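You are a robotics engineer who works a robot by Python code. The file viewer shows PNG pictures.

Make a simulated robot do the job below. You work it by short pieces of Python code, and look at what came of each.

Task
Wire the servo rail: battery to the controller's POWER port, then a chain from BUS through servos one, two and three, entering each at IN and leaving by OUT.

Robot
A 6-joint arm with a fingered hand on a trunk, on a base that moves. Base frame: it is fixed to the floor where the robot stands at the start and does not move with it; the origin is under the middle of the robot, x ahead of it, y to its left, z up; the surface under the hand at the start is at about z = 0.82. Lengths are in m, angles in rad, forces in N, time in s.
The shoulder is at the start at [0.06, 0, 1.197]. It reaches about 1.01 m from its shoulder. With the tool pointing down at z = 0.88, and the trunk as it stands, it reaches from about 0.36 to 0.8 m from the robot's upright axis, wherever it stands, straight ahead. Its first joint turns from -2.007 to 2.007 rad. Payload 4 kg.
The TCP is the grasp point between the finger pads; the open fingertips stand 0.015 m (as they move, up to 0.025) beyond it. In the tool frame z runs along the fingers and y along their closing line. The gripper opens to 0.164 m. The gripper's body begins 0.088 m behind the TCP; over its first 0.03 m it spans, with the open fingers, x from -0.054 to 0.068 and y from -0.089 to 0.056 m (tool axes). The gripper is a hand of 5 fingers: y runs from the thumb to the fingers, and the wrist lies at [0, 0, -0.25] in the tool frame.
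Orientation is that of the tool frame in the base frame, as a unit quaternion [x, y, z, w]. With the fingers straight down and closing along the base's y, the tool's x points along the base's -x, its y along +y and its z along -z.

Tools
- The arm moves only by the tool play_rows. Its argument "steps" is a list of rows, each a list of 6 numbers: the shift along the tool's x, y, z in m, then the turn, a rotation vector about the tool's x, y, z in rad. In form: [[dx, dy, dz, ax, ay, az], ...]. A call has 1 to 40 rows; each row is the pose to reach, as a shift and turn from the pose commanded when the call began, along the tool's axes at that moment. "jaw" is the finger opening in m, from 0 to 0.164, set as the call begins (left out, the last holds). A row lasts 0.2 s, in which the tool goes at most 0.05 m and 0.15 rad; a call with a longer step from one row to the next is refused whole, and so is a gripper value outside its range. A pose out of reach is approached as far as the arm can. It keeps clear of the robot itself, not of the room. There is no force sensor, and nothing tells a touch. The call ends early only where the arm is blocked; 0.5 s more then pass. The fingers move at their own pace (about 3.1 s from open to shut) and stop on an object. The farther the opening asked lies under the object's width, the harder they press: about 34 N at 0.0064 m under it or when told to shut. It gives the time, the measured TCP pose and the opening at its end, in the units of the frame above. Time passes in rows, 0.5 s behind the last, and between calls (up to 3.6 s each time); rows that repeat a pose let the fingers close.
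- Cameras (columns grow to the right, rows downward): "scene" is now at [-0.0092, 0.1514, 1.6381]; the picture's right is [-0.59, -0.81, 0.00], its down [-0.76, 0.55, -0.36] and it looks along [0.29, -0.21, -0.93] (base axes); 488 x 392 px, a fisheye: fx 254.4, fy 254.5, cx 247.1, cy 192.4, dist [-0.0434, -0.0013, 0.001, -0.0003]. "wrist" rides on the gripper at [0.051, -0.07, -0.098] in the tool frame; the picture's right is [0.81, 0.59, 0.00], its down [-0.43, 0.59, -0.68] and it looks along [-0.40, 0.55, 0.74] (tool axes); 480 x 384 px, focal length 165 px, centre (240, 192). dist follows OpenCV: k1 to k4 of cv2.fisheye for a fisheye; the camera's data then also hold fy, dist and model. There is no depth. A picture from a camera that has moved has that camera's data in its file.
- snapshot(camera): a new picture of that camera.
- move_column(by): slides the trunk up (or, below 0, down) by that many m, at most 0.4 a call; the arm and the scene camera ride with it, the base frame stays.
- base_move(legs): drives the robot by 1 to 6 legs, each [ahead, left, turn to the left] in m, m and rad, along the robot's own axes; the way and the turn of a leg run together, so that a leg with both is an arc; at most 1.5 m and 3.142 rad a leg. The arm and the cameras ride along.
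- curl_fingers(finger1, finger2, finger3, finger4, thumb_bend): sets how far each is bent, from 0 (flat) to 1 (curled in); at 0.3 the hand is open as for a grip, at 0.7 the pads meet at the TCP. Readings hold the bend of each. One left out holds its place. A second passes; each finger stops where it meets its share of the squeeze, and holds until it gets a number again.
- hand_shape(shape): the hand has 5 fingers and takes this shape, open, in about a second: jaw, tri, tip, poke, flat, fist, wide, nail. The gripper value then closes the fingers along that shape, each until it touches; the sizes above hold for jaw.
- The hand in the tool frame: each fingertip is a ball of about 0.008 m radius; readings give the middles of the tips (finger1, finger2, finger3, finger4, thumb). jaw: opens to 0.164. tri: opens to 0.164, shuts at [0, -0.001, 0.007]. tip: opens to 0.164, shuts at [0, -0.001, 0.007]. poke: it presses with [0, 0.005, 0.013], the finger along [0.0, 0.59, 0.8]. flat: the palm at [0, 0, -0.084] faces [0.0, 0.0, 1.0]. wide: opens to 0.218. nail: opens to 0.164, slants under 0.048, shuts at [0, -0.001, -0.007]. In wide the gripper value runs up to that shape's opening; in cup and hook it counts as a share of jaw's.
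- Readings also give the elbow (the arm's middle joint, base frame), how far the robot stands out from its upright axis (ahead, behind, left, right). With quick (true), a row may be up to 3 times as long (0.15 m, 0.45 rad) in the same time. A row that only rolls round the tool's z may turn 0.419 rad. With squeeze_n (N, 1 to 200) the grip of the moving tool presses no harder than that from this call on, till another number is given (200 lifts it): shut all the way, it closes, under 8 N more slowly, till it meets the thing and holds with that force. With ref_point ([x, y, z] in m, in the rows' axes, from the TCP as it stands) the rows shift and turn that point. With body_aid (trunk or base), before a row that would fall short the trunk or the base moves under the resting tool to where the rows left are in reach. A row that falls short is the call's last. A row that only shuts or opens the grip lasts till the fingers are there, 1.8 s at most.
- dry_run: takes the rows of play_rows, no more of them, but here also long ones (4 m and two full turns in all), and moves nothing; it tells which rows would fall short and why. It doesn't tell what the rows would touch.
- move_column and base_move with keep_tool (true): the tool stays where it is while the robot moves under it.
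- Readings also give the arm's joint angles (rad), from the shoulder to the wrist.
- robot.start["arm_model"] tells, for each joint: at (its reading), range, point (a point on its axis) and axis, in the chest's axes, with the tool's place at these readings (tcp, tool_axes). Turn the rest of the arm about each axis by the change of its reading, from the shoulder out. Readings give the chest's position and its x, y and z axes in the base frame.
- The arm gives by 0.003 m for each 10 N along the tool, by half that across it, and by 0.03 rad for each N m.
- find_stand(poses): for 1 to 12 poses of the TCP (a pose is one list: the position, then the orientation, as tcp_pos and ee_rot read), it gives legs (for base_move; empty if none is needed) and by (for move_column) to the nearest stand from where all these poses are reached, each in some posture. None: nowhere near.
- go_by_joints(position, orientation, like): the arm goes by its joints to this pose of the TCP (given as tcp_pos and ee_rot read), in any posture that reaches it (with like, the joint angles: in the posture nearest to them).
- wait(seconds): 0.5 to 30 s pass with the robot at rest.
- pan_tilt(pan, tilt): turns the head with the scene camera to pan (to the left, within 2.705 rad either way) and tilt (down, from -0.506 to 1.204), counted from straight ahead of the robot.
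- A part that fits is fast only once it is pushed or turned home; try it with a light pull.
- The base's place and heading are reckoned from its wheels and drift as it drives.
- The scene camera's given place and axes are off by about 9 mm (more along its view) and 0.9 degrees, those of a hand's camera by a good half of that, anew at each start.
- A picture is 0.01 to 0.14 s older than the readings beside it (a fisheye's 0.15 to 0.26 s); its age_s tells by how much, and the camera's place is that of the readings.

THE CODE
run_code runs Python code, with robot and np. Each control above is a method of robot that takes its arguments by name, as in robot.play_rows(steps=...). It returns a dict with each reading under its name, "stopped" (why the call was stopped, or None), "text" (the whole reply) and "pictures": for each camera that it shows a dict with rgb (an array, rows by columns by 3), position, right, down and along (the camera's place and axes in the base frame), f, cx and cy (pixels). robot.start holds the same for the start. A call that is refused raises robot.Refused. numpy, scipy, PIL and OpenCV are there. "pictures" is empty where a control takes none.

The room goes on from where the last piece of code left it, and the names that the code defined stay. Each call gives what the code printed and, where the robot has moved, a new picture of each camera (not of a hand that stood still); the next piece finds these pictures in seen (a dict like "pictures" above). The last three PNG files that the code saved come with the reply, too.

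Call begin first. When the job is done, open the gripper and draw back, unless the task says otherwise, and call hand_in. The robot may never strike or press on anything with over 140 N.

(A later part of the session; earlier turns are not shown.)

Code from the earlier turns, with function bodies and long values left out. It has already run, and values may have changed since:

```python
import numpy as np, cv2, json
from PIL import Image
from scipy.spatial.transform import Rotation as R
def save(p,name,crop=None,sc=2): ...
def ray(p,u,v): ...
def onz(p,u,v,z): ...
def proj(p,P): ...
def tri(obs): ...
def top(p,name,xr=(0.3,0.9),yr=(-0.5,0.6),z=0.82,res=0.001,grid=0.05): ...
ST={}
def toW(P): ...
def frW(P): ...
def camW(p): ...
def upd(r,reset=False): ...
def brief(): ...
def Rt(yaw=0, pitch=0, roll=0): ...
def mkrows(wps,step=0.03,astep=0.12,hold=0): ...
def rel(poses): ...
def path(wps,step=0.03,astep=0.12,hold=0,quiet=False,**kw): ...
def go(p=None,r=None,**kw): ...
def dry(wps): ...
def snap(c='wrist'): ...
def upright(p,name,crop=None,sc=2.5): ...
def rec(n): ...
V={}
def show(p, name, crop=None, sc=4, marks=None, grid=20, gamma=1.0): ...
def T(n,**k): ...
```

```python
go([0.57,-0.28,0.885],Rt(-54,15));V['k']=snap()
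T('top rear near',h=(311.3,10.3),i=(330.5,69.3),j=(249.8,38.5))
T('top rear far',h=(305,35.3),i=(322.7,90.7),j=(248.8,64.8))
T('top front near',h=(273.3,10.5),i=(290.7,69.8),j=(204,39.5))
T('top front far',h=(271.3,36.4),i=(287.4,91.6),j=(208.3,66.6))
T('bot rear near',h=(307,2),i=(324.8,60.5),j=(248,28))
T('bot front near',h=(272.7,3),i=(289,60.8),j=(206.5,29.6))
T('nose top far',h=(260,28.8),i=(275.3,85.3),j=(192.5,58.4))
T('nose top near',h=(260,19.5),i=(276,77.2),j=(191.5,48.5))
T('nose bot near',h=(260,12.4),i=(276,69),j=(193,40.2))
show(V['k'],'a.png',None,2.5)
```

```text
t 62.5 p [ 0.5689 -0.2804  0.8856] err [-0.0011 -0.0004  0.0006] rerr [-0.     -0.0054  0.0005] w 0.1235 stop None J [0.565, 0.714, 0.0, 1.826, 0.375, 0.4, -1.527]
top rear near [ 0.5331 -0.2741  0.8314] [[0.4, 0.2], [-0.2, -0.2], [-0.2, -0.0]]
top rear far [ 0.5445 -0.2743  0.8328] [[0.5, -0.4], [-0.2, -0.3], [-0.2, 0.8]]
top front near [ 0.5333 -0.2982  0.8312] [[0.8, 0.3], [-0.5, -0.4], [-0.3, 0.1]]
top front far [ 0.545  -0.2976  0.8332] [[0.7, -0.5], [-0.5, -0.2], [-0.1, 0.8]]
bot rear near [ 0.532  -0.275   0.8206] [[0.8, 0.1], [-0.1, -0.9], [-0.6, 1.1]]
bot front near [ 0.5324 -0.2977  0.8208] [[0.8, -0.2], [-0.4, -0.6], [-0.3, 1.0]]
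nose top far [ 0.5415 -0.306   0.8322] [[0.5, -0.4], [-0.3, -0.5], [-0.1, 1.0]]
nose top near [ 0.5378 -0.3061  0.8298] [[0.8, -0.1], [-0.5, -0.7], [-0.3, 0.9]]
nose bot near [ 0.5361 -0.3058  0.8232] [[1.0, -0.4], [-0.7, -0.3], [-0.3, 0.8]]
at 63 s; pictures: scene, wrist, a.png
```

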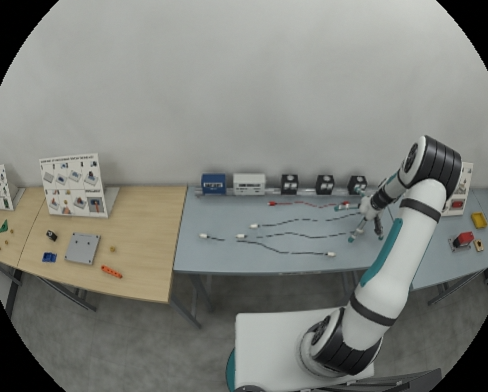

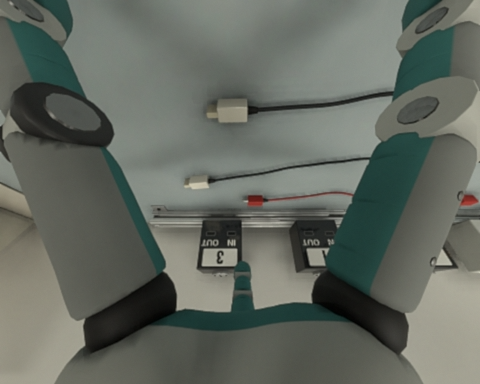

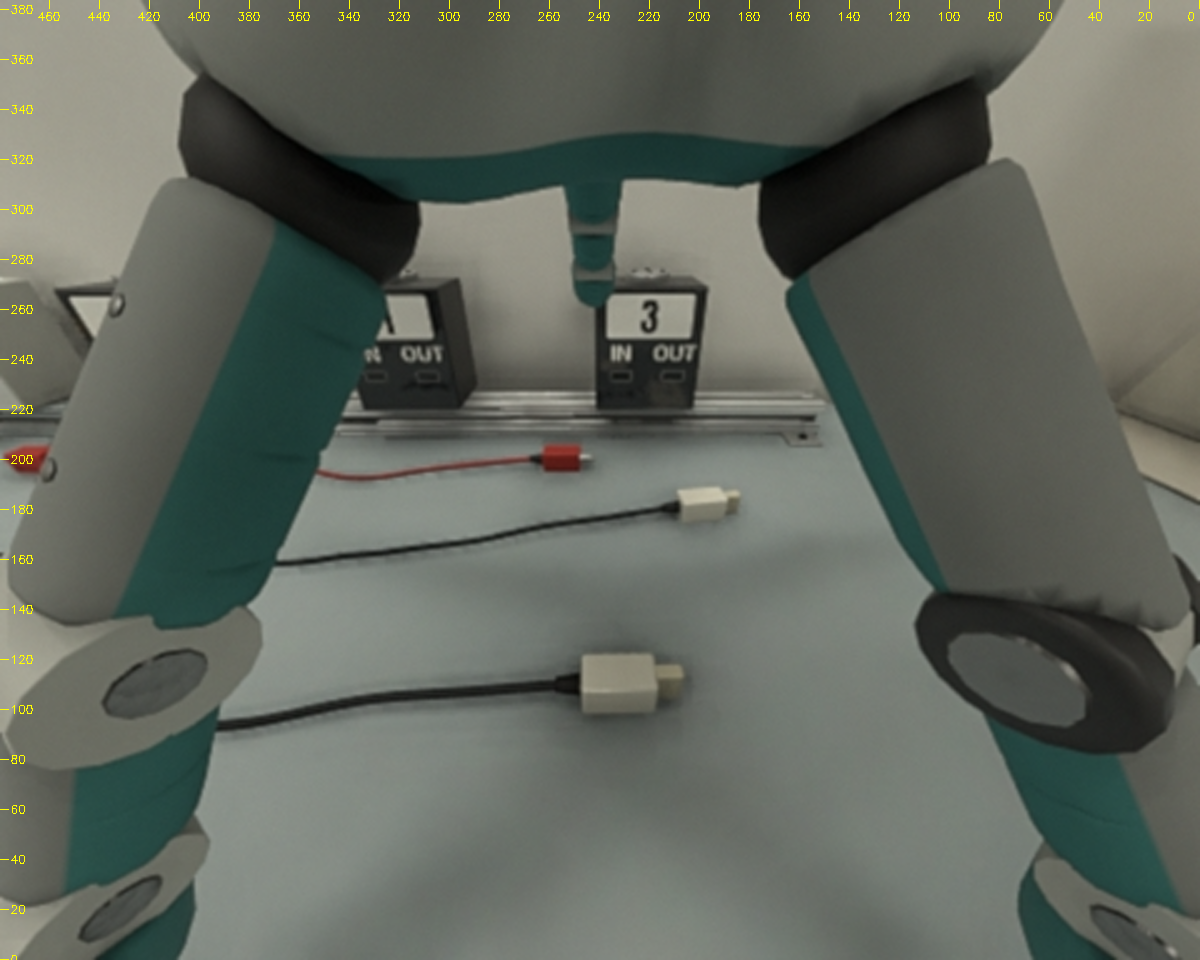

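```python
go([0.53,-0.1,1.0],Rt(-54,0))
def camT(p):
    q=dict(p);Ri=p['tR'].inv();q['position']=Ri.apply(p['position']-p['tp'])
    for k in('right','down','along'): q[k]=Ri.apply(p[k])
    return q
def curl(b,wait=1.0):
    names=['finger1','finger2','finger3','finger4','thumb_bend']
    r=upd(robot.curl_fingers(**{n:float(v) for n,v in zip(names,b) if v is not None}))
    if wait: r=upd(robot.wait(seconds=wait))
    return r
F={};ims=[]
for b in [0,0.3,0.5,0.6,0.65,0.7,0.8,0.9,1.0]:
    r=curl([b,0,0,0,0],1.5);F[b]=snap();F[b]['tips']=np.array(r['fingertips'])
    t=F[b]['tips'][0];print(b,r['bend'],t,np.hypot(*t[:2]))
    ims.append(show(F[b],None,(200,30,440,330),2,grid=20))
print({k:v for k,v in camT(F[0]).items() if k in('position','right','down','along')})
Image.fromarray(np.vstack([np.hstack(ims[i:i+3]) for i in (0,3)])).save('a.png')
Image.fromarray(np.hstack(ims[6:9])).save('b.png')
```

```text
t 65.3 p [ 0.5286 -0.1003  0.999 ] err [-0.0014 -0.0003 -0.001 ] rerr [-0.0023 -0.0032 -0.0046] w 0.1235 stop None J [0.209, 0.372, 0.0, 1.993, -0.005, 0.775, -0.829]
0 [0.02, 0.08, 0.05, 0.0, 0.0] [ 0.1115 -0.0357 -0.0107] 0.11707578741994436
0.3 [0.3, 0.08, 0.05, 0.0, 0.0] [ 0.0854 -0.0278  0.0075] 0.08981091247727083
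0.5 [0.5, 0.08, 0.05, 0.0, 0.0] [ 0.0469 -0.0155  0.0068] 0.0493949390120081
0.6 [0.6, 0.08, 0.05, 0.0, 0.0] [ 0.0266 -0.0091  0.0065] 0.028113519879232482
0.65 [0.65, 0.08, 0.05, 0.0, 0.0] [ 0.0177 -0.0063  0.0071] 0.018787761974221412
0.7 [0.7, 0.08, 0.05, 0.0, 0.0] [ 0.0082 -0.0025  0.0067] 0.008572630868059117
0.8 [0.8, 0.08, 0.05, 0.0, 0.0] [-0.0083  0.0023 -0.0099] 0.00861278120005379
0.9 [0.9, 0.08, 0.05, 0.0, 0.0] [-0.0164  0.0057 -0.027 ] 0.017362315513778686
1.0 [1.0, 0.08, 0.05, 0.0, 0.0] [-0.0198  0.0071 -0.0467] 0.021034495477667156
{'position': array([ 0.0521, -0.069 , -0.0992]), 'right': array([0.8091, 0.5877, 0.0022]), 'down': array([-0.4324,  0.5977, -0.6752]), 'along': array([-0.398 ,  0.5452,  0.7376])}
at 87 s; pictures: scene, wrist, a.png, b.png
```

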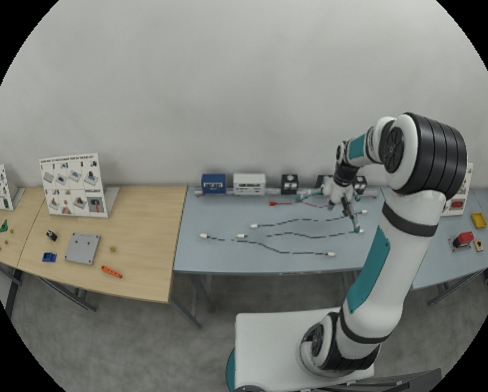

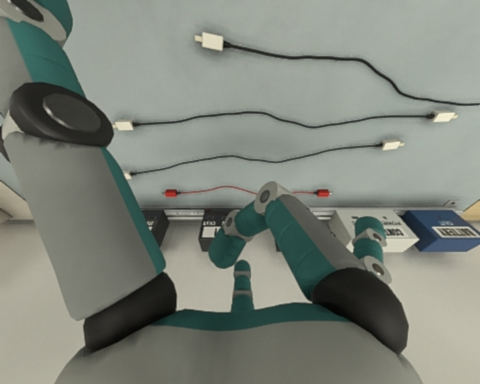

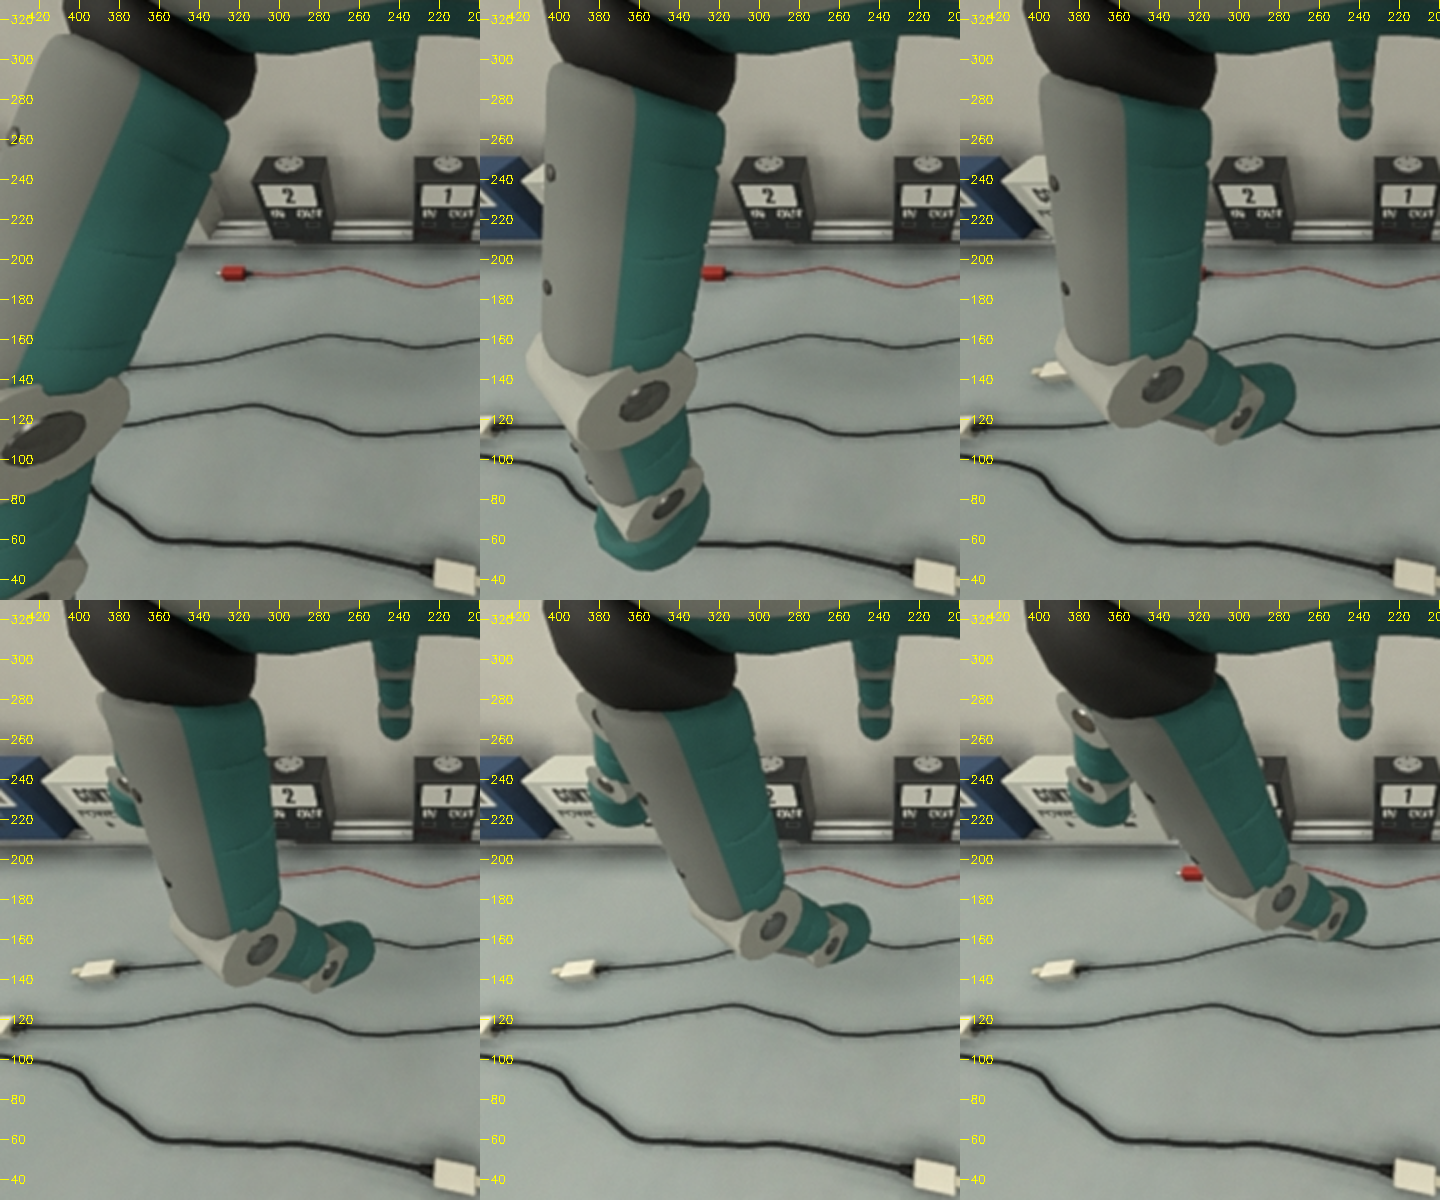

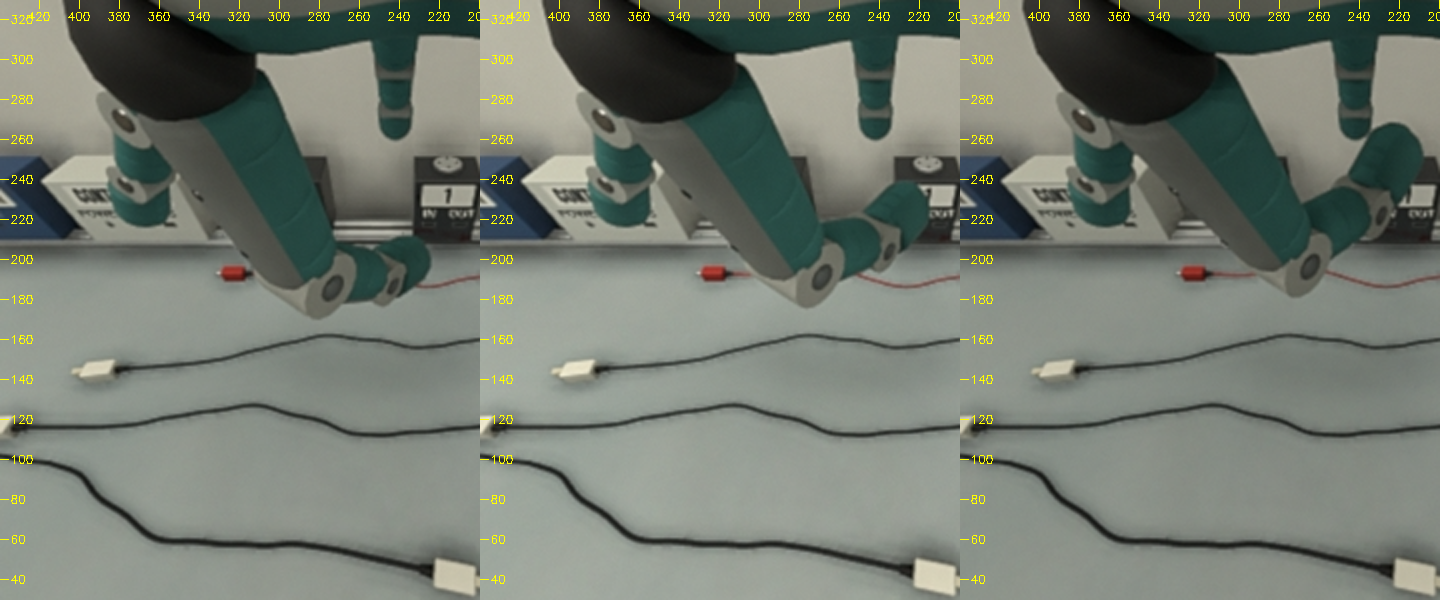

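```python
r=robot.snapshot(camera='wrist');print(r.keys());print(r['text'])
D={0:((417,110),(430,20)),0.3:((358,128.5),(346,78)),0.5:((338.5,137),(299,121)),0.6:((308.5,155),(274.5,144)),0.65:((294,167),(263.5,156.5)),0.7:((278,179),(252.5,169.5)),0.8:((273,185),(243,186)),0.9:((269,191),(235,203)),1.0:((265,195.5),(228.5,221))}
u=np.array([np.cos(-np.pi/10),np.sin(-np.pi/10),0]);n=np.array([u[1],-u[0],0])
for b,(pp,dd) in D.items():
    c=camT(F[b]);o=[]
    for (uv,off) in((pp,0.0105),(dd,0.0095)):
        d=ray(c,*uv);t=(off-c['position']@n)/(d@n);X=c['position']+t*d;o.append(np.array([X@u,X[2]]))
    t=F[b]['tips'][0];o.append(np.array([t@u,t[2]]))
    print(b,o,np.linalg.norm(o[0]-o[1]),np.linalg.norm(o[2]-o[1]),proj(c,t))
for k in 'abcdefghijk':
    c=camT(V[k]);print(k,c['position'],c['along'])
```

```text
dict_keys(['stopped', 'text', 'taken', 'pictures'])
taken
0 [array([ 0.085, -0.059]), array([ 0.1052, -0.033 ]), array([ 0.1171, -0.0107])] 0.03299528740638628 0.025227371968342575 [427.5431  10.9168]
0.3 [array([ 0.0758, -0.0507]), array([ 0.0866, -0.0206]), array([0.0898, 0.0075])] 0.03200899233529513 0.028236368182162696 [336.7357  75.849 ]
0.5 [array([ 0.071 , -0.0477]), array([ 0.0643, -0.0163]), array([0.0494, 0.0068])] 0.032127262224325735 0.02751466803688282 [281.5287 135.6984]
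0.6 [array([ 0.0604, -0.0443]), array([ 0.0479, -0.0138]), array([0.0281, 0.0065])] 0.03299536246987989 0.02835832287013239 [260.2635 158.4659]
0.65 [array([ 0.0535, -0.0438]), array([ 0.0387, -0.0143]), array([0.0188, 0.0071])] 0.033008011802724495 0.029242171937157453 [252.112  166.6962]
0.7 [array([ 0.0449, -0.0427]), array([ 0.0284, -0.0156]), array([0.0086, 0.0067])] 0.03170786759450695 0.029857053353072784 [244.7544 176.0531]
0.8 [array([ 0.0416, -0.0435]), array([ 0.0186, -0.0217]), array([-0.0086, -0.0099])] 0.03164041034781232 0.029687221901306616 [231.2962 202.9776]
0.9 [array([ 0.0388, -0.045 ]), array([ 0.0104, -0.0298]), array([-0.0174, -0.027 ])] 0.03216190677444014 0.02789136693476816 [224.4969 226.8691]
1.0 [array([ 0.036 , -0.0456]), array([ 0.0042, -0.0395]), array([-0.021 , -0.0467])] 0.032423375911252515 0.026205391205062382 [219.7355 254.5654]
a [ 0.0516 -0.0697 -0.0998] [-0.3987  0.546   0.7368]
b [ 0.0518 -0.0719 -0.0969] [-0.3978  0.547   0.7365]
c [ 0.0513 -0.0711 -0.0988] [-0.3962  0.5501  0.7351]
d [ 0.0515 -0.07   -0.099 ] [-0.3967  0.5485  0.7362]
e [ 0.0518 -0.0705 -0.1007] [-0.3998  0.5461  0.7362]
f [ 0.051  -0.0695 -0.0982] [-0.3975  0.5464  0.7371]
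g [ 0.0504 -0.0703 -0.0999] [-0.4007  0.5455  0.7361]
h [ 0.052  -0.0716 -0.099 ] [-0.3975  0.5489  0.7354]
i [ 0.052  -0.0706 -0.0977] [-0.3978  0.5487  0.7353]
j [ 0.0522 -0.0708 -0.0983] [-0.3968  0.5481  0.7363]
k [ 0.0515 -0.0694 -0.0987] [-0.3961  0.5487  0.7362]
at 87 s; pictures: none, as the robot has not moved
```

```python
print('wall',onz(V['e'],305,191,0.82),onz(V['h'],160,190.3,0.82))
FB=np.array([0,0.3,0.5,0.6,0.65,0.7,0.8,0.9,1.0])
FJ=np.array([[.085,-.059,.1052,-.033,.1171,-.0107],[.0758,-.0507,.0866,-.0206,.0898,.0075],[.071,-.0477,.0643,-.0163,.0494,.0068],[.0604,-.0443,.0479,-.0138,.0281,.0065],[.0535,-.0438,.0387,-.0143,.0188,.0071],[.0449,-.0427,.0284,-.0156,.0086,.0067],[.0416,-.0435,.0186,-.0217,-.0086,-.0099],[.0388,-.045,.0104,-.0298,-.0174,-.027],[.036,-.0456,.0042,-.0395,-.021,-.0467]])
ANG=np.radians([-18,54,126,198,-90])
def handS(b):
    S=[];N=[]
    for i in range(5):
        j=[np.interp(b[i],FB,FJ[:,k]) for k in range(6)]
        pts=[(0.044,-0.093,0.013),(j[0],j[1],0.0115),(j[2],j[3],0.0095),(j[4],j[5],0.008)]
        for k in range(3):
            for t in np.linspace(0,1,6):
                r_,z_,rad=np.array(pts[k])*(1-t)+np.array(pts[k+1])*t
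                S.append([r_*np.cos(ANG[i]),r_*np.sin(ANG[i]),z_,rad]);N.append('f%d.%d'%(i+1,k))
    for a in np.linspace(0,2*np.pi,16,endpoint=False):
        for z_ in(-0.103,-0.12): S.append([0.043*np.cos(a),0.043*np.sin(a),z_,0.016]);N.append('palm')
    for z_ in np.arange(-0.15,-0.33,-0.02): S.append([0,0,z_,0.045 if z_>-0.22 else 0.06]);N.append('wrist')
    for t in np.linspace(0,1,5):
        S.append([*(np.array([0.055,-0.075,-0.108])*(1-t)+t*np.array([0.03,-0.04,-0.16])),0.02]);N.append('cam')
    return np.array(S),N
XF=0.727;ZT=0.82
BOX={'table':([0.385,-1.5,0.7],[0.9,1.5,ZT]),'wall':([0.81,-2,0],[1.2,2,2]),'rail':([XF,-0.42,ZT],[0.78,0.42,0.847]),
 'bat':([XF,0.28,0.84],[0.777,0.379,0.923]),'ctl':([XF,0.112,0.84],[0.777,0.247,0.923]),'s2':([XF,-0.025,0.84],[0.777,0.043,0.928]),'s1':([XF,-0.186,0.84],[0.777,-0.118,0.928]),'s3':([XF,-0.346,0.84],[0.777,-0.277,0.928])}
def clear(p,r,b,extra={},n=3,SN=None):
    S,N=SN or handS(b);C=r.apply(S[:,:3])+p;out=[]
    for k,(lo,hi) in {**BOX,**extra}.items():
        q=np.maximum(np.array(lo)-C,C-np.array(hi))
        d=np.linalg.norm(np.maximum(q,0),axis=1)+np.minimum(q.max(1),0)-S[:,3];i=d.argmin();out.append((round(d[i]*1000,1),k,N[i]))
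    return sorted(out)[:n]
print(clear([0.62,-0.28,0.875],Rt(-54,15),[0]*5))
def settle(n=3): return go(hold=n,quiet=True)
for roll in (15,25,30):
  print(roll,clear([0.539,-0.28,0.88],Rt(36,0,roll),[0.3,0,0,0,0.3]))
curl([0.3,0,0,0,0.3])
go([0.539,-0.26,0.95],Rt(36,0,25))
go([0.539,-0.26,0.88],Rt(36,0,25),hold=2);V['l']=snap()
show(V['l'],'a.png',(160,20,320,160),7,grid=10)
```

```text
wall [0.8053 0.4572 0.82  ] [ 0.8009 -0.4879  0.82  ]
[(np.float64(-11.0), 's3', 'f3.2'), (np.float64(32.8), 'table', 'f1.2'), (np.float64(60.6), 'rail', 'f3.2')]
15 [(np.float64(26.0), 'table', 'f1.2'), (np.float64(74.0), 's3', 'f4.2'), (np.float64(85.0), 'rail', 'f4.2')]
25 [(np.float64(14.5), 'table', 'f1.2'), (np.float64(72.7), 's3', 'f4.2'), (np.float64(88.1), 'rail', 'f4.2')]
30 [(np.float64(9.2), 'table', 'f1.2'), (np.float64(72.0), 's3', 'f4.2'), (np.float64(89.5), 'rail', 'f4.2')]
t 93.6 p [ 0.5385 -0.2564  0.9518] err [-0.0005  0.0036  0.0018] rerr [-0.0145  0.0169 -0.0539] w 0.0913 stop None J [0.648, 0.752, 0.0, 1.566, 0.377, 1.11, -3.007]
t 94.7 p [ 0.5377 -0.2557  0.8946] err [-0.0013  0.0043  0.0146] rerr [-0.0237  0.0373 -0.0594] w 0.0913 stop None J [0.641, 0.862, 0.0, 1.539, 0.379, 1.035, -3.012]
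at 95 s; pictures: scene, wrist, a.png
```

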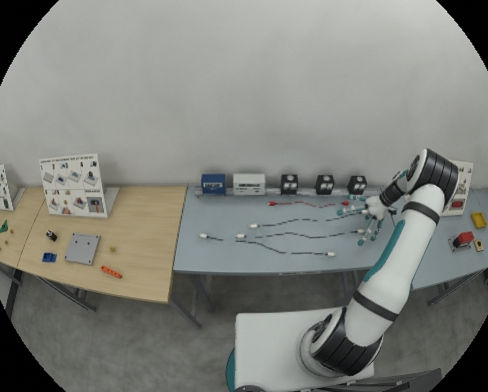

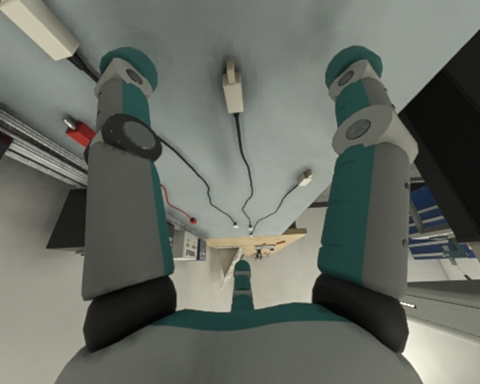

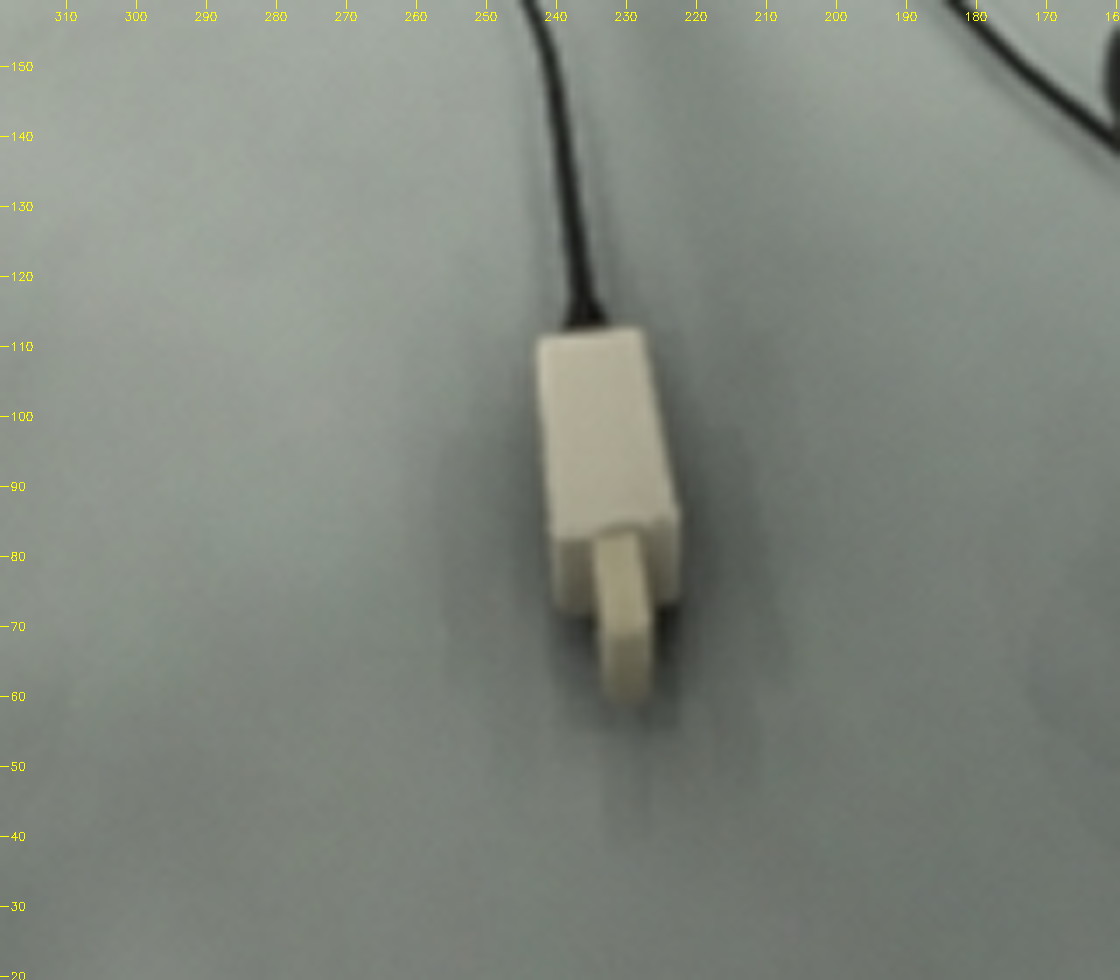

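```python
print(ST['r']['text']);print({k:v for k,v in ST['r'].items() if k not in('text','pictures')})
upd(ST['r'],True)
go([0.53,-0.24,0.95],Rt(-20,0,0))
print(ST['r']['text'])
```

```text
time_s: 94.7
tcp_pos: [0.7246, -0.2066, 0.8946]
ee_rot: [-0.412, 0.888, 0.204, 0.021]
gripper_width: 0.0913
shape: fingers
bend: [0.3, 0.08, 0.05, 0.0, 0.0]
fingertips: [[0.0861, -0.028, 0.0079], [0.0681, 0.094, -0.0099], [-0.068, 0.0943, -0.0096], [-0.1116, -0.036, -0.0111], [0.0, -0.0895, 0.0079]]
joint angles: [0.641, 0.862, 0.0, 1.539, 0.379, 1.035, -3.012]
elbow: [0.4711, -0.2028, 1.3966]
out of reach, approached as far as the arm can: row 3 (row 3: joint 6 at its end (1 is at the shoulder); short by 0.013 m and 0.017 rad)
joints allow a turn about the tool's z of: [5.934, 0.0]
trunk travel left (down, up): [-0.725, 0.265]
robot x, y, heading: [0.1347, -0.1259, 0.308]
stands out: [0.663, 0.346, 0.308, 0.421]
chest position: [0.1374, -0.1274, 1.1965]
chest axes: [[0.9527, 0.304, -0.0015], [-0.304, 0.9527, 0.0005], [0.0016, 0.0, 1.0]]
head pan, tilt: [0.0, 0.85]
{'stopped': None, 'time_s': 94.7, 'tcp_pos': [0.7246, -0.2066, 0.8946], 'ee_rot': [-0.412, 0.888, 0.204, 0.021], 'gripper_width': 0.0913, 'shape': 'fingers', 'bend': [0.3, 0.08, 0.05, 0.0, 0.0], 'fingertips': [[0.0861, -0.028, 0.0079], [0.0681, 0.094, -0.0099], [-0.068, 0.0943, -0.0096], [-0.1116, -0.036, -0.0111], [0.0, -0.0895, 0.0079]], 'joint angles': [0.641, 0.862, 0.0, 1.539, 0.379, 1.035, -3.012], 'elbow': [0.4711, -0.2028, 1.3966], 'out of reach, approached as far as the arm can': 'row 3 (row 3: joint 6 at its end (1 is at the shoulder); short by 0.013 m and 0.017 rad)', "joints allow a turn about the tool's z of": [5.934, 0.0], 'trunk travel left (down, up)': [-0.725, 0.265], 'robot x, y, heading': [0.1347, -0.1259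, 0.308], 'stands out': [0.663, 0.346, 0.308, 0.421], 'chest position': [0.1374, -0.1274, 1.1965], 'chest axes': [[0.9527, 0.304, -0.0015], [-0.304, 0.9527, 0.0005], [0.0016, 0.0, 1.0]], 'head pan, tilt': [0.0, 0.85]}
t 96.8 p [ 0.5304 -0.2388  0.9499] err [ 0.0004  0.0012 -0.0001] rerr [-0.0006  0.0044 -0.0069] w 0.0913 stop None J [0.471, 0.572, 0.0, 1.827, 0.002, 0.744, -1.688]
time_s: 96.8
tcp_pos: [0.7125, -0.1927, 0.9499]
ee_rot: [0.024, 1.0, -0.001, -0.002]
gripper_width: 0.0913
shape: fingers
bend: [0.3, 0.08, 0.05, 0.0, 0.0]
fingertips: [[0.0861, -0.028, 0.0079], [0.0681, 0.094, -0.0099], [-0.068, 0.0943, -0.0096], [-0.1116, -0.036, -0.0111], [0.0, -0.0895, 0.0079]]
joint angles: [0.471, 0.572, 0.0, 1.827, 0.002, 0.744, -1.688]
elbow: [0.4138, -0.1462, 1.4716]
joints allow a turn about the tool's z of: [4.712, -1.222]
trunk travel left (down, up): [-0.725, 0.265]
robot x, y, heading: [0.1347, -0.1259, 0.308]
stands out: [0.64, 0.346, 0.308, 0.335]
chest position: [0.1373, -0.1245, 1.1975]
chest axes: [[0.9527, 0.3039, -0.0014], [-0.3039, 0.9527, -0.0001], [0.0013, 0.0005, 1.0]]
head pan, tilt: [0.0, 0.85]
at 97 s; pictures: scene, wrist
```

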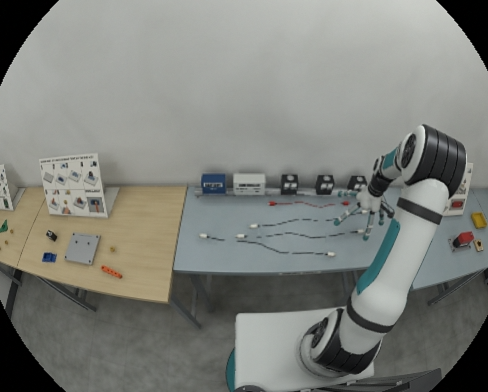

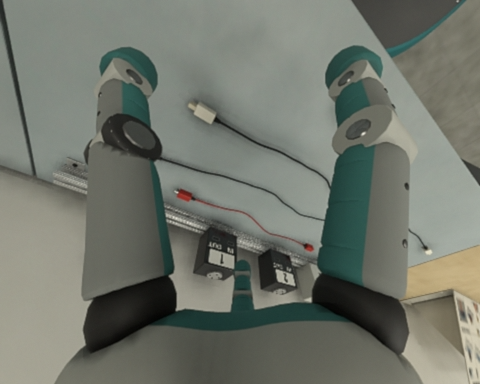

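```python
def path(wps,step=0.03,astep=0.12,hold=0,quiet=False,**kw):
    poses=mkrows(wps,step,astep,hold)
    while poses:
        n=min(40,len(poses))
        while n>1 and max((ST['cR'].inv()*q[1]).magnitude() for q in poses[:n])>2.8: n-=1
        ch,poses=poses[:n],poses[n:]
        r=robot.play_rows(steps=rel(ch),**kw);upd(r)
        ST['cp'],ST['cR']=ch[-1][0].copy(),ch[-1][1]
        kw.pop('jaw',None)
        bad=[k for k in r if 'out of reach' in k or 'short' in k]
        if r['stopped'] or bad:
            upd(r,True);print(r['text']);raise RuntimeError('move ended early')
    if not quiet: brief()
    return r
curl([0.1,0.3,0.3,0.3,0.1],0)
PL={'Ar':(0.445,-0.14),'Al':(0.535,0.37),'Br':(0.539,-0.286),'Bl':(0.535,0.215),'Cr':(0.64,-0.33),'Cl':(0.583,0.165)}
ims=[]
for k in ['Ar','Cl','Bl','Al']:
    x,y=PL[k]
    go([x+0.05,y,0.92],Rt(-54,0),quiet=True)
    go([x+0.05,y,0.87],Rt(-54,0),hold=3);V[k]=snap()
    u,v=proj(V[k],[x,y,0.826]).astype(int)
    ims.append(show(V[k],None,(u-50,max(v-35,0),u+50,max(v-35,0)+70),6,grid=10))
    go([x+0.05,y,0.92],quiet=True)
Image.fromarray(np.vstack([np.hstack(ims[:2]),np.hstack(ims[2:])])).save('a.png')
```

```text
t 101.1 p [ 0.497  -0.1383  0.8701] err [0.002  0.0017 0.0001] rerr [ 0.0019  0.006  -0.0046] w 0.1188 stop None J [0.309, 0.616, 0.0, 2.046, 0.003, 0.482, -0.935]
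t 106.3 p [0.6325 0.1645 0.8687] err [-0.0005 -0.0005 -0.0013] rerr [ 0.0007  0.0044 -0.0002] w 0.1187 stop None J [-0.276, 0.871, 0.0, 1.538, 0.005, 0.737, -0.354]
t 109.4 p [0.5899 0.2153 0.8706] err [0.0049 0.0003 0.0006] rerr [-0.0005  0.0028 -0.0021] w 0.1187 stop None J [-0.386, 0.812, 0.0, 1.648, 0.005, 0.682, -0.241]
t 113.7 p [0.5894 0.3718 0.8719] err [0.0044 0.0018 0.0019] rerr [-0.0005  0.0028 -0.0021] w 0.1187 stop None J [-0.609, 0.977, 0.0, 1.318, 0.005, 0.845, -0.017]
at 115 s; pictures: scene, wrist, a.png
```

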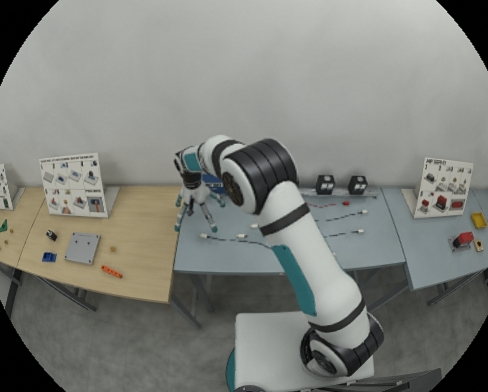

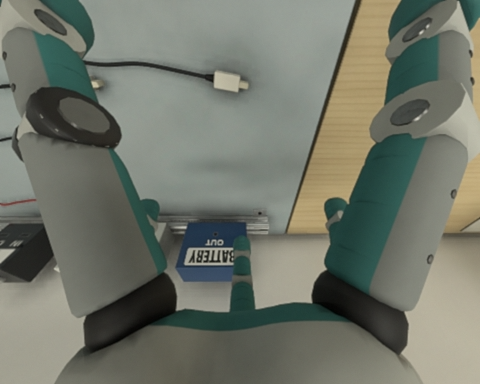

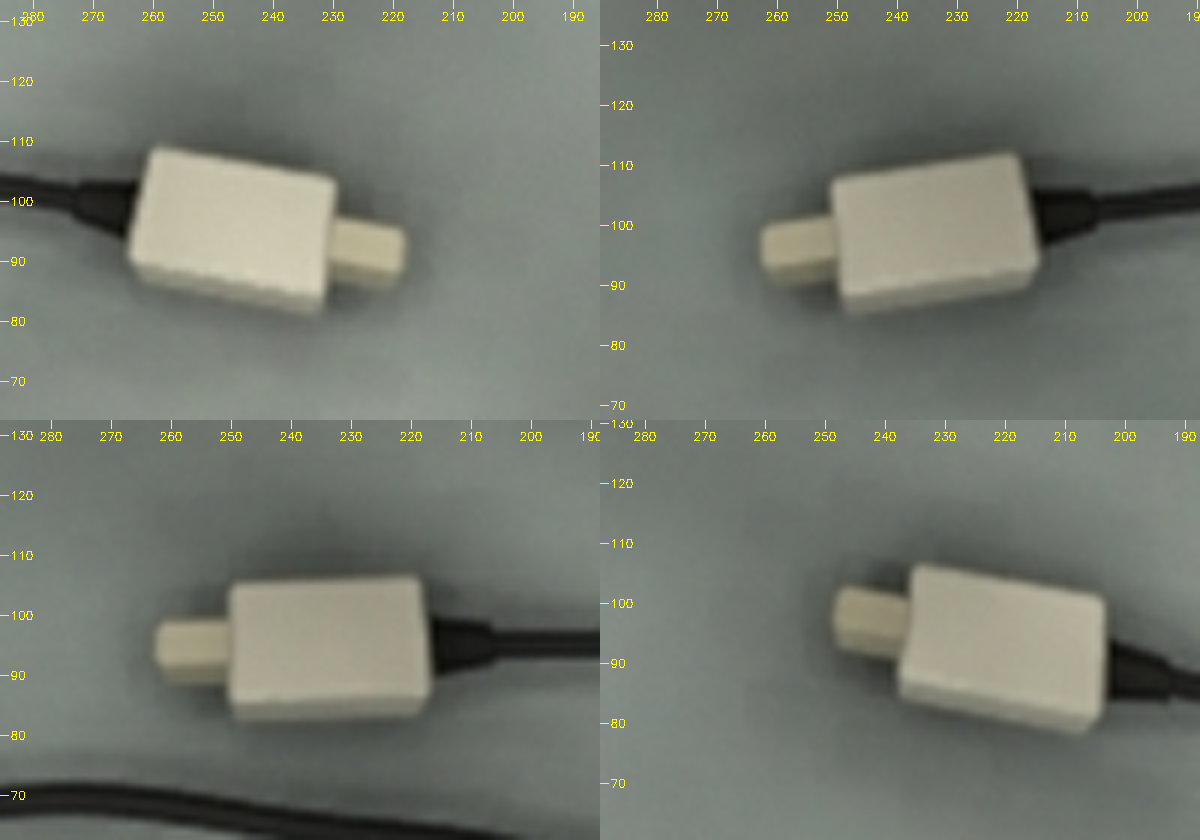

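```python
_path=path
ST['b']=[0.1,0.3,0.3,0.3,0.1]
def curl(b,wait=1.0):
    names=['finger1','finger2','finger3','finger4','thumb_bend']
    r=upd(robot.curl_fingers(**{n:float(v) for n,v in zip(names,b) if v is not None}))
    ST['b']=[o if v is None else v for o,v in zip(ST['b'],b)]
    if wait: r=upd(robot.wait(seconds=wait))
    return r
def path(wps,step=0.03,astep=0.12,hold=0,quiet=False,margin=4,**kw):
    SN=handS(ST['r']['bend'])
    c=min([clear(p,r,None,SN=SN,n=1)[0] for p,r in mkrows(wps,0.005,0.04)])
    if c[0]<margin: raise RuntimeError('clearance %s'%(c,))
    return _path(wps,step,astep,hold,quiet,**kw)
MH=np.array([np.cos(np.radians(198)),np.sin(np.radians(198)),0])
PC=0.0046*MH+np.array([0,0,0.007])
def Rg(h,th): return R.from_euler('z',h,degrees=True)*Rt(-162,th)
def tcp(P,r,pc=None): return np.asarray(P,float)-r.apply(PC if pc is None else pc)
BP=[0,0,0.667,1.0,0.667]
for th in (25,30,35,40,45,50):
    r=Rg(0,th)
    print(th,'ins',[(float(a),b,c) for a,b,c in clear(tcp([XF-0.014,0.026,0.872],r),r,BP,n=3)])
    S,N=handS(BP);C=r.apply(S[:,:3]-PC);z=C[:,2]-S[:,3]+0.0085
    print('   pickup',[(n,round(1000*min(z[i] for i in range(len(N)) if N[i]==n),1)) for n in ('f4.0','f4.1','f3.1','cam','palm')],'cam',r.apply(np.array([0.051,-0.07,-0.098])-PC))
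go([0.55,0.25,0.98],Rt(-54,0))
for P,h in (([0.713,0.329,0.872],0),([0.713,0.148,0.872],0),([0.713,0,0.872],0),([0.713,-0.294,0.872],0),([0.583,0.165,0.828],90),([0.54,-0.286,0.828],-90),([0.445,-0.14,0.828],-90),([0.535,0.37,0.828],90)):
    r=Rg(h,40);print(P,h);
    wp=[([0.55,0.1,1.0],Rt(-162,0)),(tcp(P,r)+[0,0,0.1],r),(tcp(P,r),r)]
    print(robot.dry_run(steps=rel(wp))['text'].split('fingertips')[0])
```

```text
25 ins [(5.9, 's2', 'f4.2'), (6.5, 'wall', 'f1.2'), (17.6, 'ctl', 'f1.2')]
   pickup [('f4.0', np.float64(31.4)), ('f4.1', np.float64(31.4)), ('f3.1', np.float64(16.1)), ('cam', np.float64(107.0)), ('palm', np.float64(76.0))] cam [-0.0159  0.0823  0.1085]
30 ins [(6.1, 's2', 'f3.2'), (11.8, 'wall', 'f1.2'), (17.8, 'ctl', 'f1.2')]
   pickup [('f4.0', np.float64(26.9)), ('f4.1', np.float64(26.9)), ('f3.1', np.float64(14.7)), ('cam', np.float64(105.0)), ('palm', np.float64(68.6))] cam [-0.0252  0.0823  0.1067]
35 ins [(6.1, 's2', 'f3.2'), (17.8, 'wall', 'f1.2'), (19.7, 'ctl', 'f1.2')]
   pickup [('f4.0', np.float64(22.1)), ('f4.1', np.float64(22.1)), ('f3.1', np.float64(13.2)), ('cam', np.float64(102.1)), ('palm', np.float64(60.7))] cam [-0.0344  0.0823  0.1041]
40 ins [(6.1, 's2', 'f3.2'), (20.7, 'rail', 'f3.2'), (23.5, 'ctl', 'f1.2')]
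   pickup [('f4.0', np.float64(17.1)), ('f4.1', np.float64(17.1)), ('f3.1', np.float64(11.6)), ('cam', np.float64(98.3)), ('palm', np.float64(52.2))] cam [-0.0434  0.0823  0.1007]
45 ins [(6.1, 's2', 'f3.2'), (20.7, 'rail', 'f3.2'), (28.1, 'ctl', 'f1.2')]
   pickup [('f4.0', np.float64(12.0)), ('f4.1', np.float64(12.0)), ('f3.1', np.float64(9.9)), ('cam', np.float64(93.7)), ('palm', np.float64(43.2))] cam [-0.052   0.0823  0.0965]
50 ins [(6.1, 's2', 'f3.2'), (20.6, 'rail', 'f3.2'), (32.3, 'ctl', 'f1.2')]
   pickup [('f4.0', np.float64(6.8)), ('f4.1', np.float64(6.8)), ('f3.1', np.float64(8.2)), ('cam', np.float64(88.3)), ('palm', np.float64(33.9))] cam [-0.0602  0.0823  0.0916]
t 116.2 p [0.555  0.25   0.9806] err [0.005  0.     0.0006] rerr [ 0.0028  0.0005 -0.0046] w 0.1187 stop None J [-0.466, 0.571, 0.0, 1.731, 0.005, 0.838, -0.161]
[0.713, 0.329, 0.872] 0
would fall short: row 3 (row 3: joint 6 at its end (1 is at the shoulder); short by 0.011 m and 0.017 rad; another posture of the arm reaches the last pose; with body_aid the robot looks for a place from which the rows are in reach)

[0.713, 0.148, 0.872] 0
would fall short: row 3 (row 3: joint 6 at its end (1 is at the shoulder); short by 0.093 m and 0.017 rad; another posture of the arm reaches the last pose; with body_aid the robot looks for a place from which the rows are in reach)

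[0.713, 0, 0.872] 0
every row is in reach

[0.713, -0.294, 0.872] 0
every row is in reach

[0.583, 0.165, 0.828] 90
every row is in reach

[0.54, -0.286, 0.828] -90
every row is in reach

[0.445, -0.14, 0.828] -90
every row is in reach

[0.535, 0.37, 0.828] 90
every row is in reach
at 116 s; pictures: scene, wrist
```

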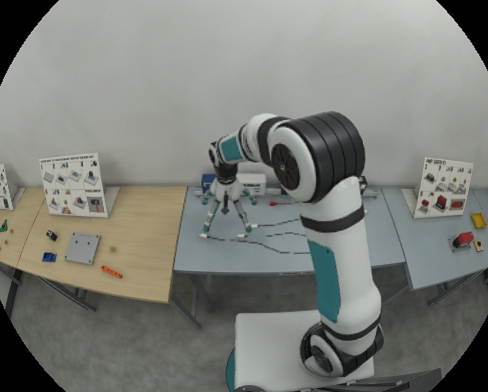

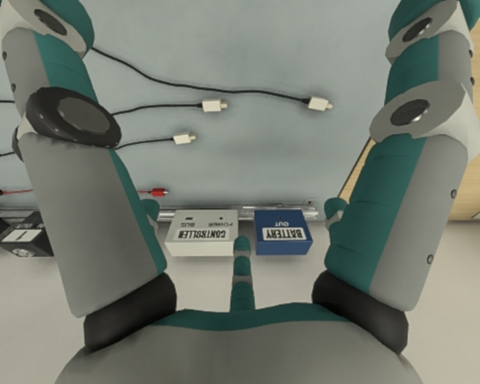

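```python
from scipy.optimize import least_squares
AM=robot.start['arm_model']
def fk(q,dz=0,base=(0,0)):
    p=np.array(AM['tcp']);Rm=R.from_matrix(np.array(AM['tool_axes']).T)
    for i in range(6,-1,-1):
        if i==2: continue
        a=np.array(AM['axis'][i]);rr=R.from_rotvec(a/np.linalg.norm(a)*(q[i]-AM['at'][i]));o=np.array(AM['point'][i])
        p=rr.apply(p-o)+o;Rm=rr*Rm
    return p+np.array([0.002+base[0],base[1],1.1966+dz]),Rm
def ik(p,r,q0,dz=0,base=(0,0)):
    def f(x):
        q=np.insert(x,2,0);pp,rr=fk(q,dz,base);return np.r_[pp-p,0.3*(rr*r.inv()).as_rotvec()]
    s_=least_squares(f,np.delete(q0,2));return np.insert(s_.x,2,0),np.linalg.norm(s_.fun)
print(fk(ST['r']['joint angles'])[0],ST['p'])
for dz in (-0.3,-0.4,-0.48):
  for th in (35,):
    print('dz',dz,th)
    for P,h in (([0.713,0.329,0.872],0),([0.713,0.148,0.872],0),([0.713,0,0.872],0),([0.713,-0.294,0.872],0),([0.583,0.165,0.828],90),([0.54,-0.286,0.828],-90),([0.445,-0.14,0.828],-90),([0.535,0.37,0.828],90),([0.65,0.0,0.828],-90)):
        q=np.array([0,0.3,0,1.8,0,1.0,-1.59+np.radians(162-h)])
        for t in (0,0.5,1):
            r=Rg(h,th*t);q,e=ik(tcp(P,r),r,q,dz)
        print(P,h,q.round(2),round(e,4))
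```

```text
[0.5527 0.2476 0.9825] [0.555  0.25   0.9806]
dz -0.3 35
[0.713, 0.329, 0.872] 0 [-0.58  1.79  0.   -0.97 -0.32  1.77  1.68] 0.0
[0.713, 0.148, 0.872] 0 [-0.29  0.32  0.    1.69 -0.31  0.57  1.75] 0.0
[0.713, 0, 0.872] 0 [-0.    0.26  0.    1.77 -0.    0.5   1.26] 0.0
[0.713, -0.294, 0.872] 0 [0.52 0.47 0.   1.46 0.45 0.71 0.46] 0.0
[0.583, 0.165, 0.828] 90 [-0.04  0.35  0.    1.77  0.69  1.11 -0.61] 0.0
[0.54, -0.286, 0.828] -90 [ 0.29  0.29  0.    1.85 -0.74  0.96  2.96] 0.0
[0.445, -0.14, 0.828] -90 [-0.01 -0.01  0.    2.22 -0.71  1.07  3.24] 0.0
[0.535, 0.37, 0.828] 90 [-0.45  0.35  0.    1.75  0.73  0.89 -0.3 ] 0.0
[0.65, 0.0, 0.828] -90 [-0.24  0.57  0.    1.43 -0.61  1.35  3.27] 0.0
dz -0.4 35
[0.713, 0.329, 0.872] 0 [-0.58  1.55  0.   -0.78 -0.33  1.83  1.66] 0.0
[0.713, 0.148, 0.872] 0 [-0.29  0.25  0.    1.52 -0.23  0.79  1.66] 0.0
[0.713, 0, 0.872] 0 [-0.    0.19  0.    1.6  -0.    0.74  1.26] 0.0
[0.713, -0.294, 0.872] 0 [0.52 0.43 0.   1.28 0.37 0.92 0.59] 0.0
[0.583, 0.165, 0.828] 90 [-0.04  0.25  0.    1.63  0.64  1.29 -0.46] 0.0
[0.54, -0.286, 0.828] -90 [ 0.29  0.19  0.    1.71 -0.65  1.14  2.79] 0.0
[0.445, -0.14, 0.828] -90 [-0.01 -0.13  0.    2.07 -0.64  1.28  3.06] 0.0
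[0.535, 0.37, 0.828] 90 [-0.45  0.26  0.    1.62  0.63  1.06 -0.13] 0.0
[0.65, 0.0, 0.828] -90 [-0.24  0.5   0.    1.28 -0.59  1.53  3.14] 0.0
dz -0.48 35
[0.713, 0.329, 0.872] 0 [-0.58  0.52  0.    0.95 -0.35  1.17  1.89] 0.0
[0.713, 0.148, 0.872] 0 [-0.29  0.25  0.    1.33 -0.2   0.98  1.6 ] 0.0
[0.713, 0, 0.872] 0 [-0.    1.48  0.   -1.   -0.    2.05  1.26] 0.0
[0.713, -0.294, 0.872] 0 [ 0.52  1.36  0.   -0.65  0.3   1.87  0.91] 0.0
[0.583, 0.165, 0.828] 90 [-0.04  0.23  0.    1.47  0.61  1.45 -0.35] 0.0
[0.54, -0.286, 0.828] -90 [ 0.29  0.16  0.    1.55 -0.61  1.29  2.67] 0.0
[0.445, -0.14, 0.828] -90 [-0.01 -0.17  0.    1.91 -0.62  1.44  2.94] 0.0
[0.535, 0.37, 0.828] 90 [-0.45  0.24  0.    1.46  0.58  1.22 -0.01] 0.0
[0.65, 0.0, 0.828] -90 [-0.24  0.5   0.    1.09 -0.6   1.69  3.04] 0.0
at 116 s; pictures: none, as the robot has not moved
```

```python
upd(ST['r'],True)
go([0.53,0.1,1.02],Rt(-54,0))
r=upd(robot.move_column(by=-0.33,keep_tool=True),True);print(r['text'])
r=upd(robot.pan_tilt(pan=-0.15,tilt=0.65));brief()
save(snap('scene'),'a.png',(60,100,420,320),3.4)
```

```text
t 117.9 p [0.5287 0.1012 1.0199] err [-0.0013  0.0012 -0.0001] rerr [-0.0016  0.0012  0.0062] w 0.1187 stop None J [-0.211, 0.339, 0.0, 1.981, -0.002, 0.822, -0.421]
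time_s: 121.6
tcp_pos: [0.6073, 0.13, 1.0214]
ee_rot: [0.31, 0.951, -0.002, 0.001]
gripper_width: 0.1187
shape: fingers
bend: [0.1, 0.3, 0.29, 0.3, 0.0]
fingertips: [[0.1081, -0.0355, -0.008], [0.0531, 0.0734, 0.0063], [-0.0527, 0.0724, 0.0076], [-0.0868, -0.0279, 0.0065], [-0.0003, -0.1132, -0.0089]]
joint angles: [-0.213, 0.099, 0.0, 1.689, -0.003, 1.351, -0.419]
elbow: [0.2586, -0.0712, 1.3227]
out of reach, approached as far as the arm can: row 1
trunk travel left (down, up): [-0.502, 0.488]
robot x, y, heading: [0.1347, -0.1259, 0.308]
stands out: [0.627, 0.346, 0.308, 0.308]
chest position: [0.1375, -0.1253, 0.9748]
chest axes: [[0.9527, 0.304, -0.001], [-0.304, 0.9527, -0.0012], [0.0006, 0.0014, 1.0]]
head pan, tilt: [0.0, 0.85]
t 122.8 p [0.5291 0.1009 1.0213] err [ 0.0011  0.0003 -0.0001] rerr [0. 0. 0.] w 0.1187 stop None J [-0.213, 0.101, 0.0, 1.691, -0.003, 1.351, -0.419]
at 123 s; pictures: scene, wrist, a.png
```

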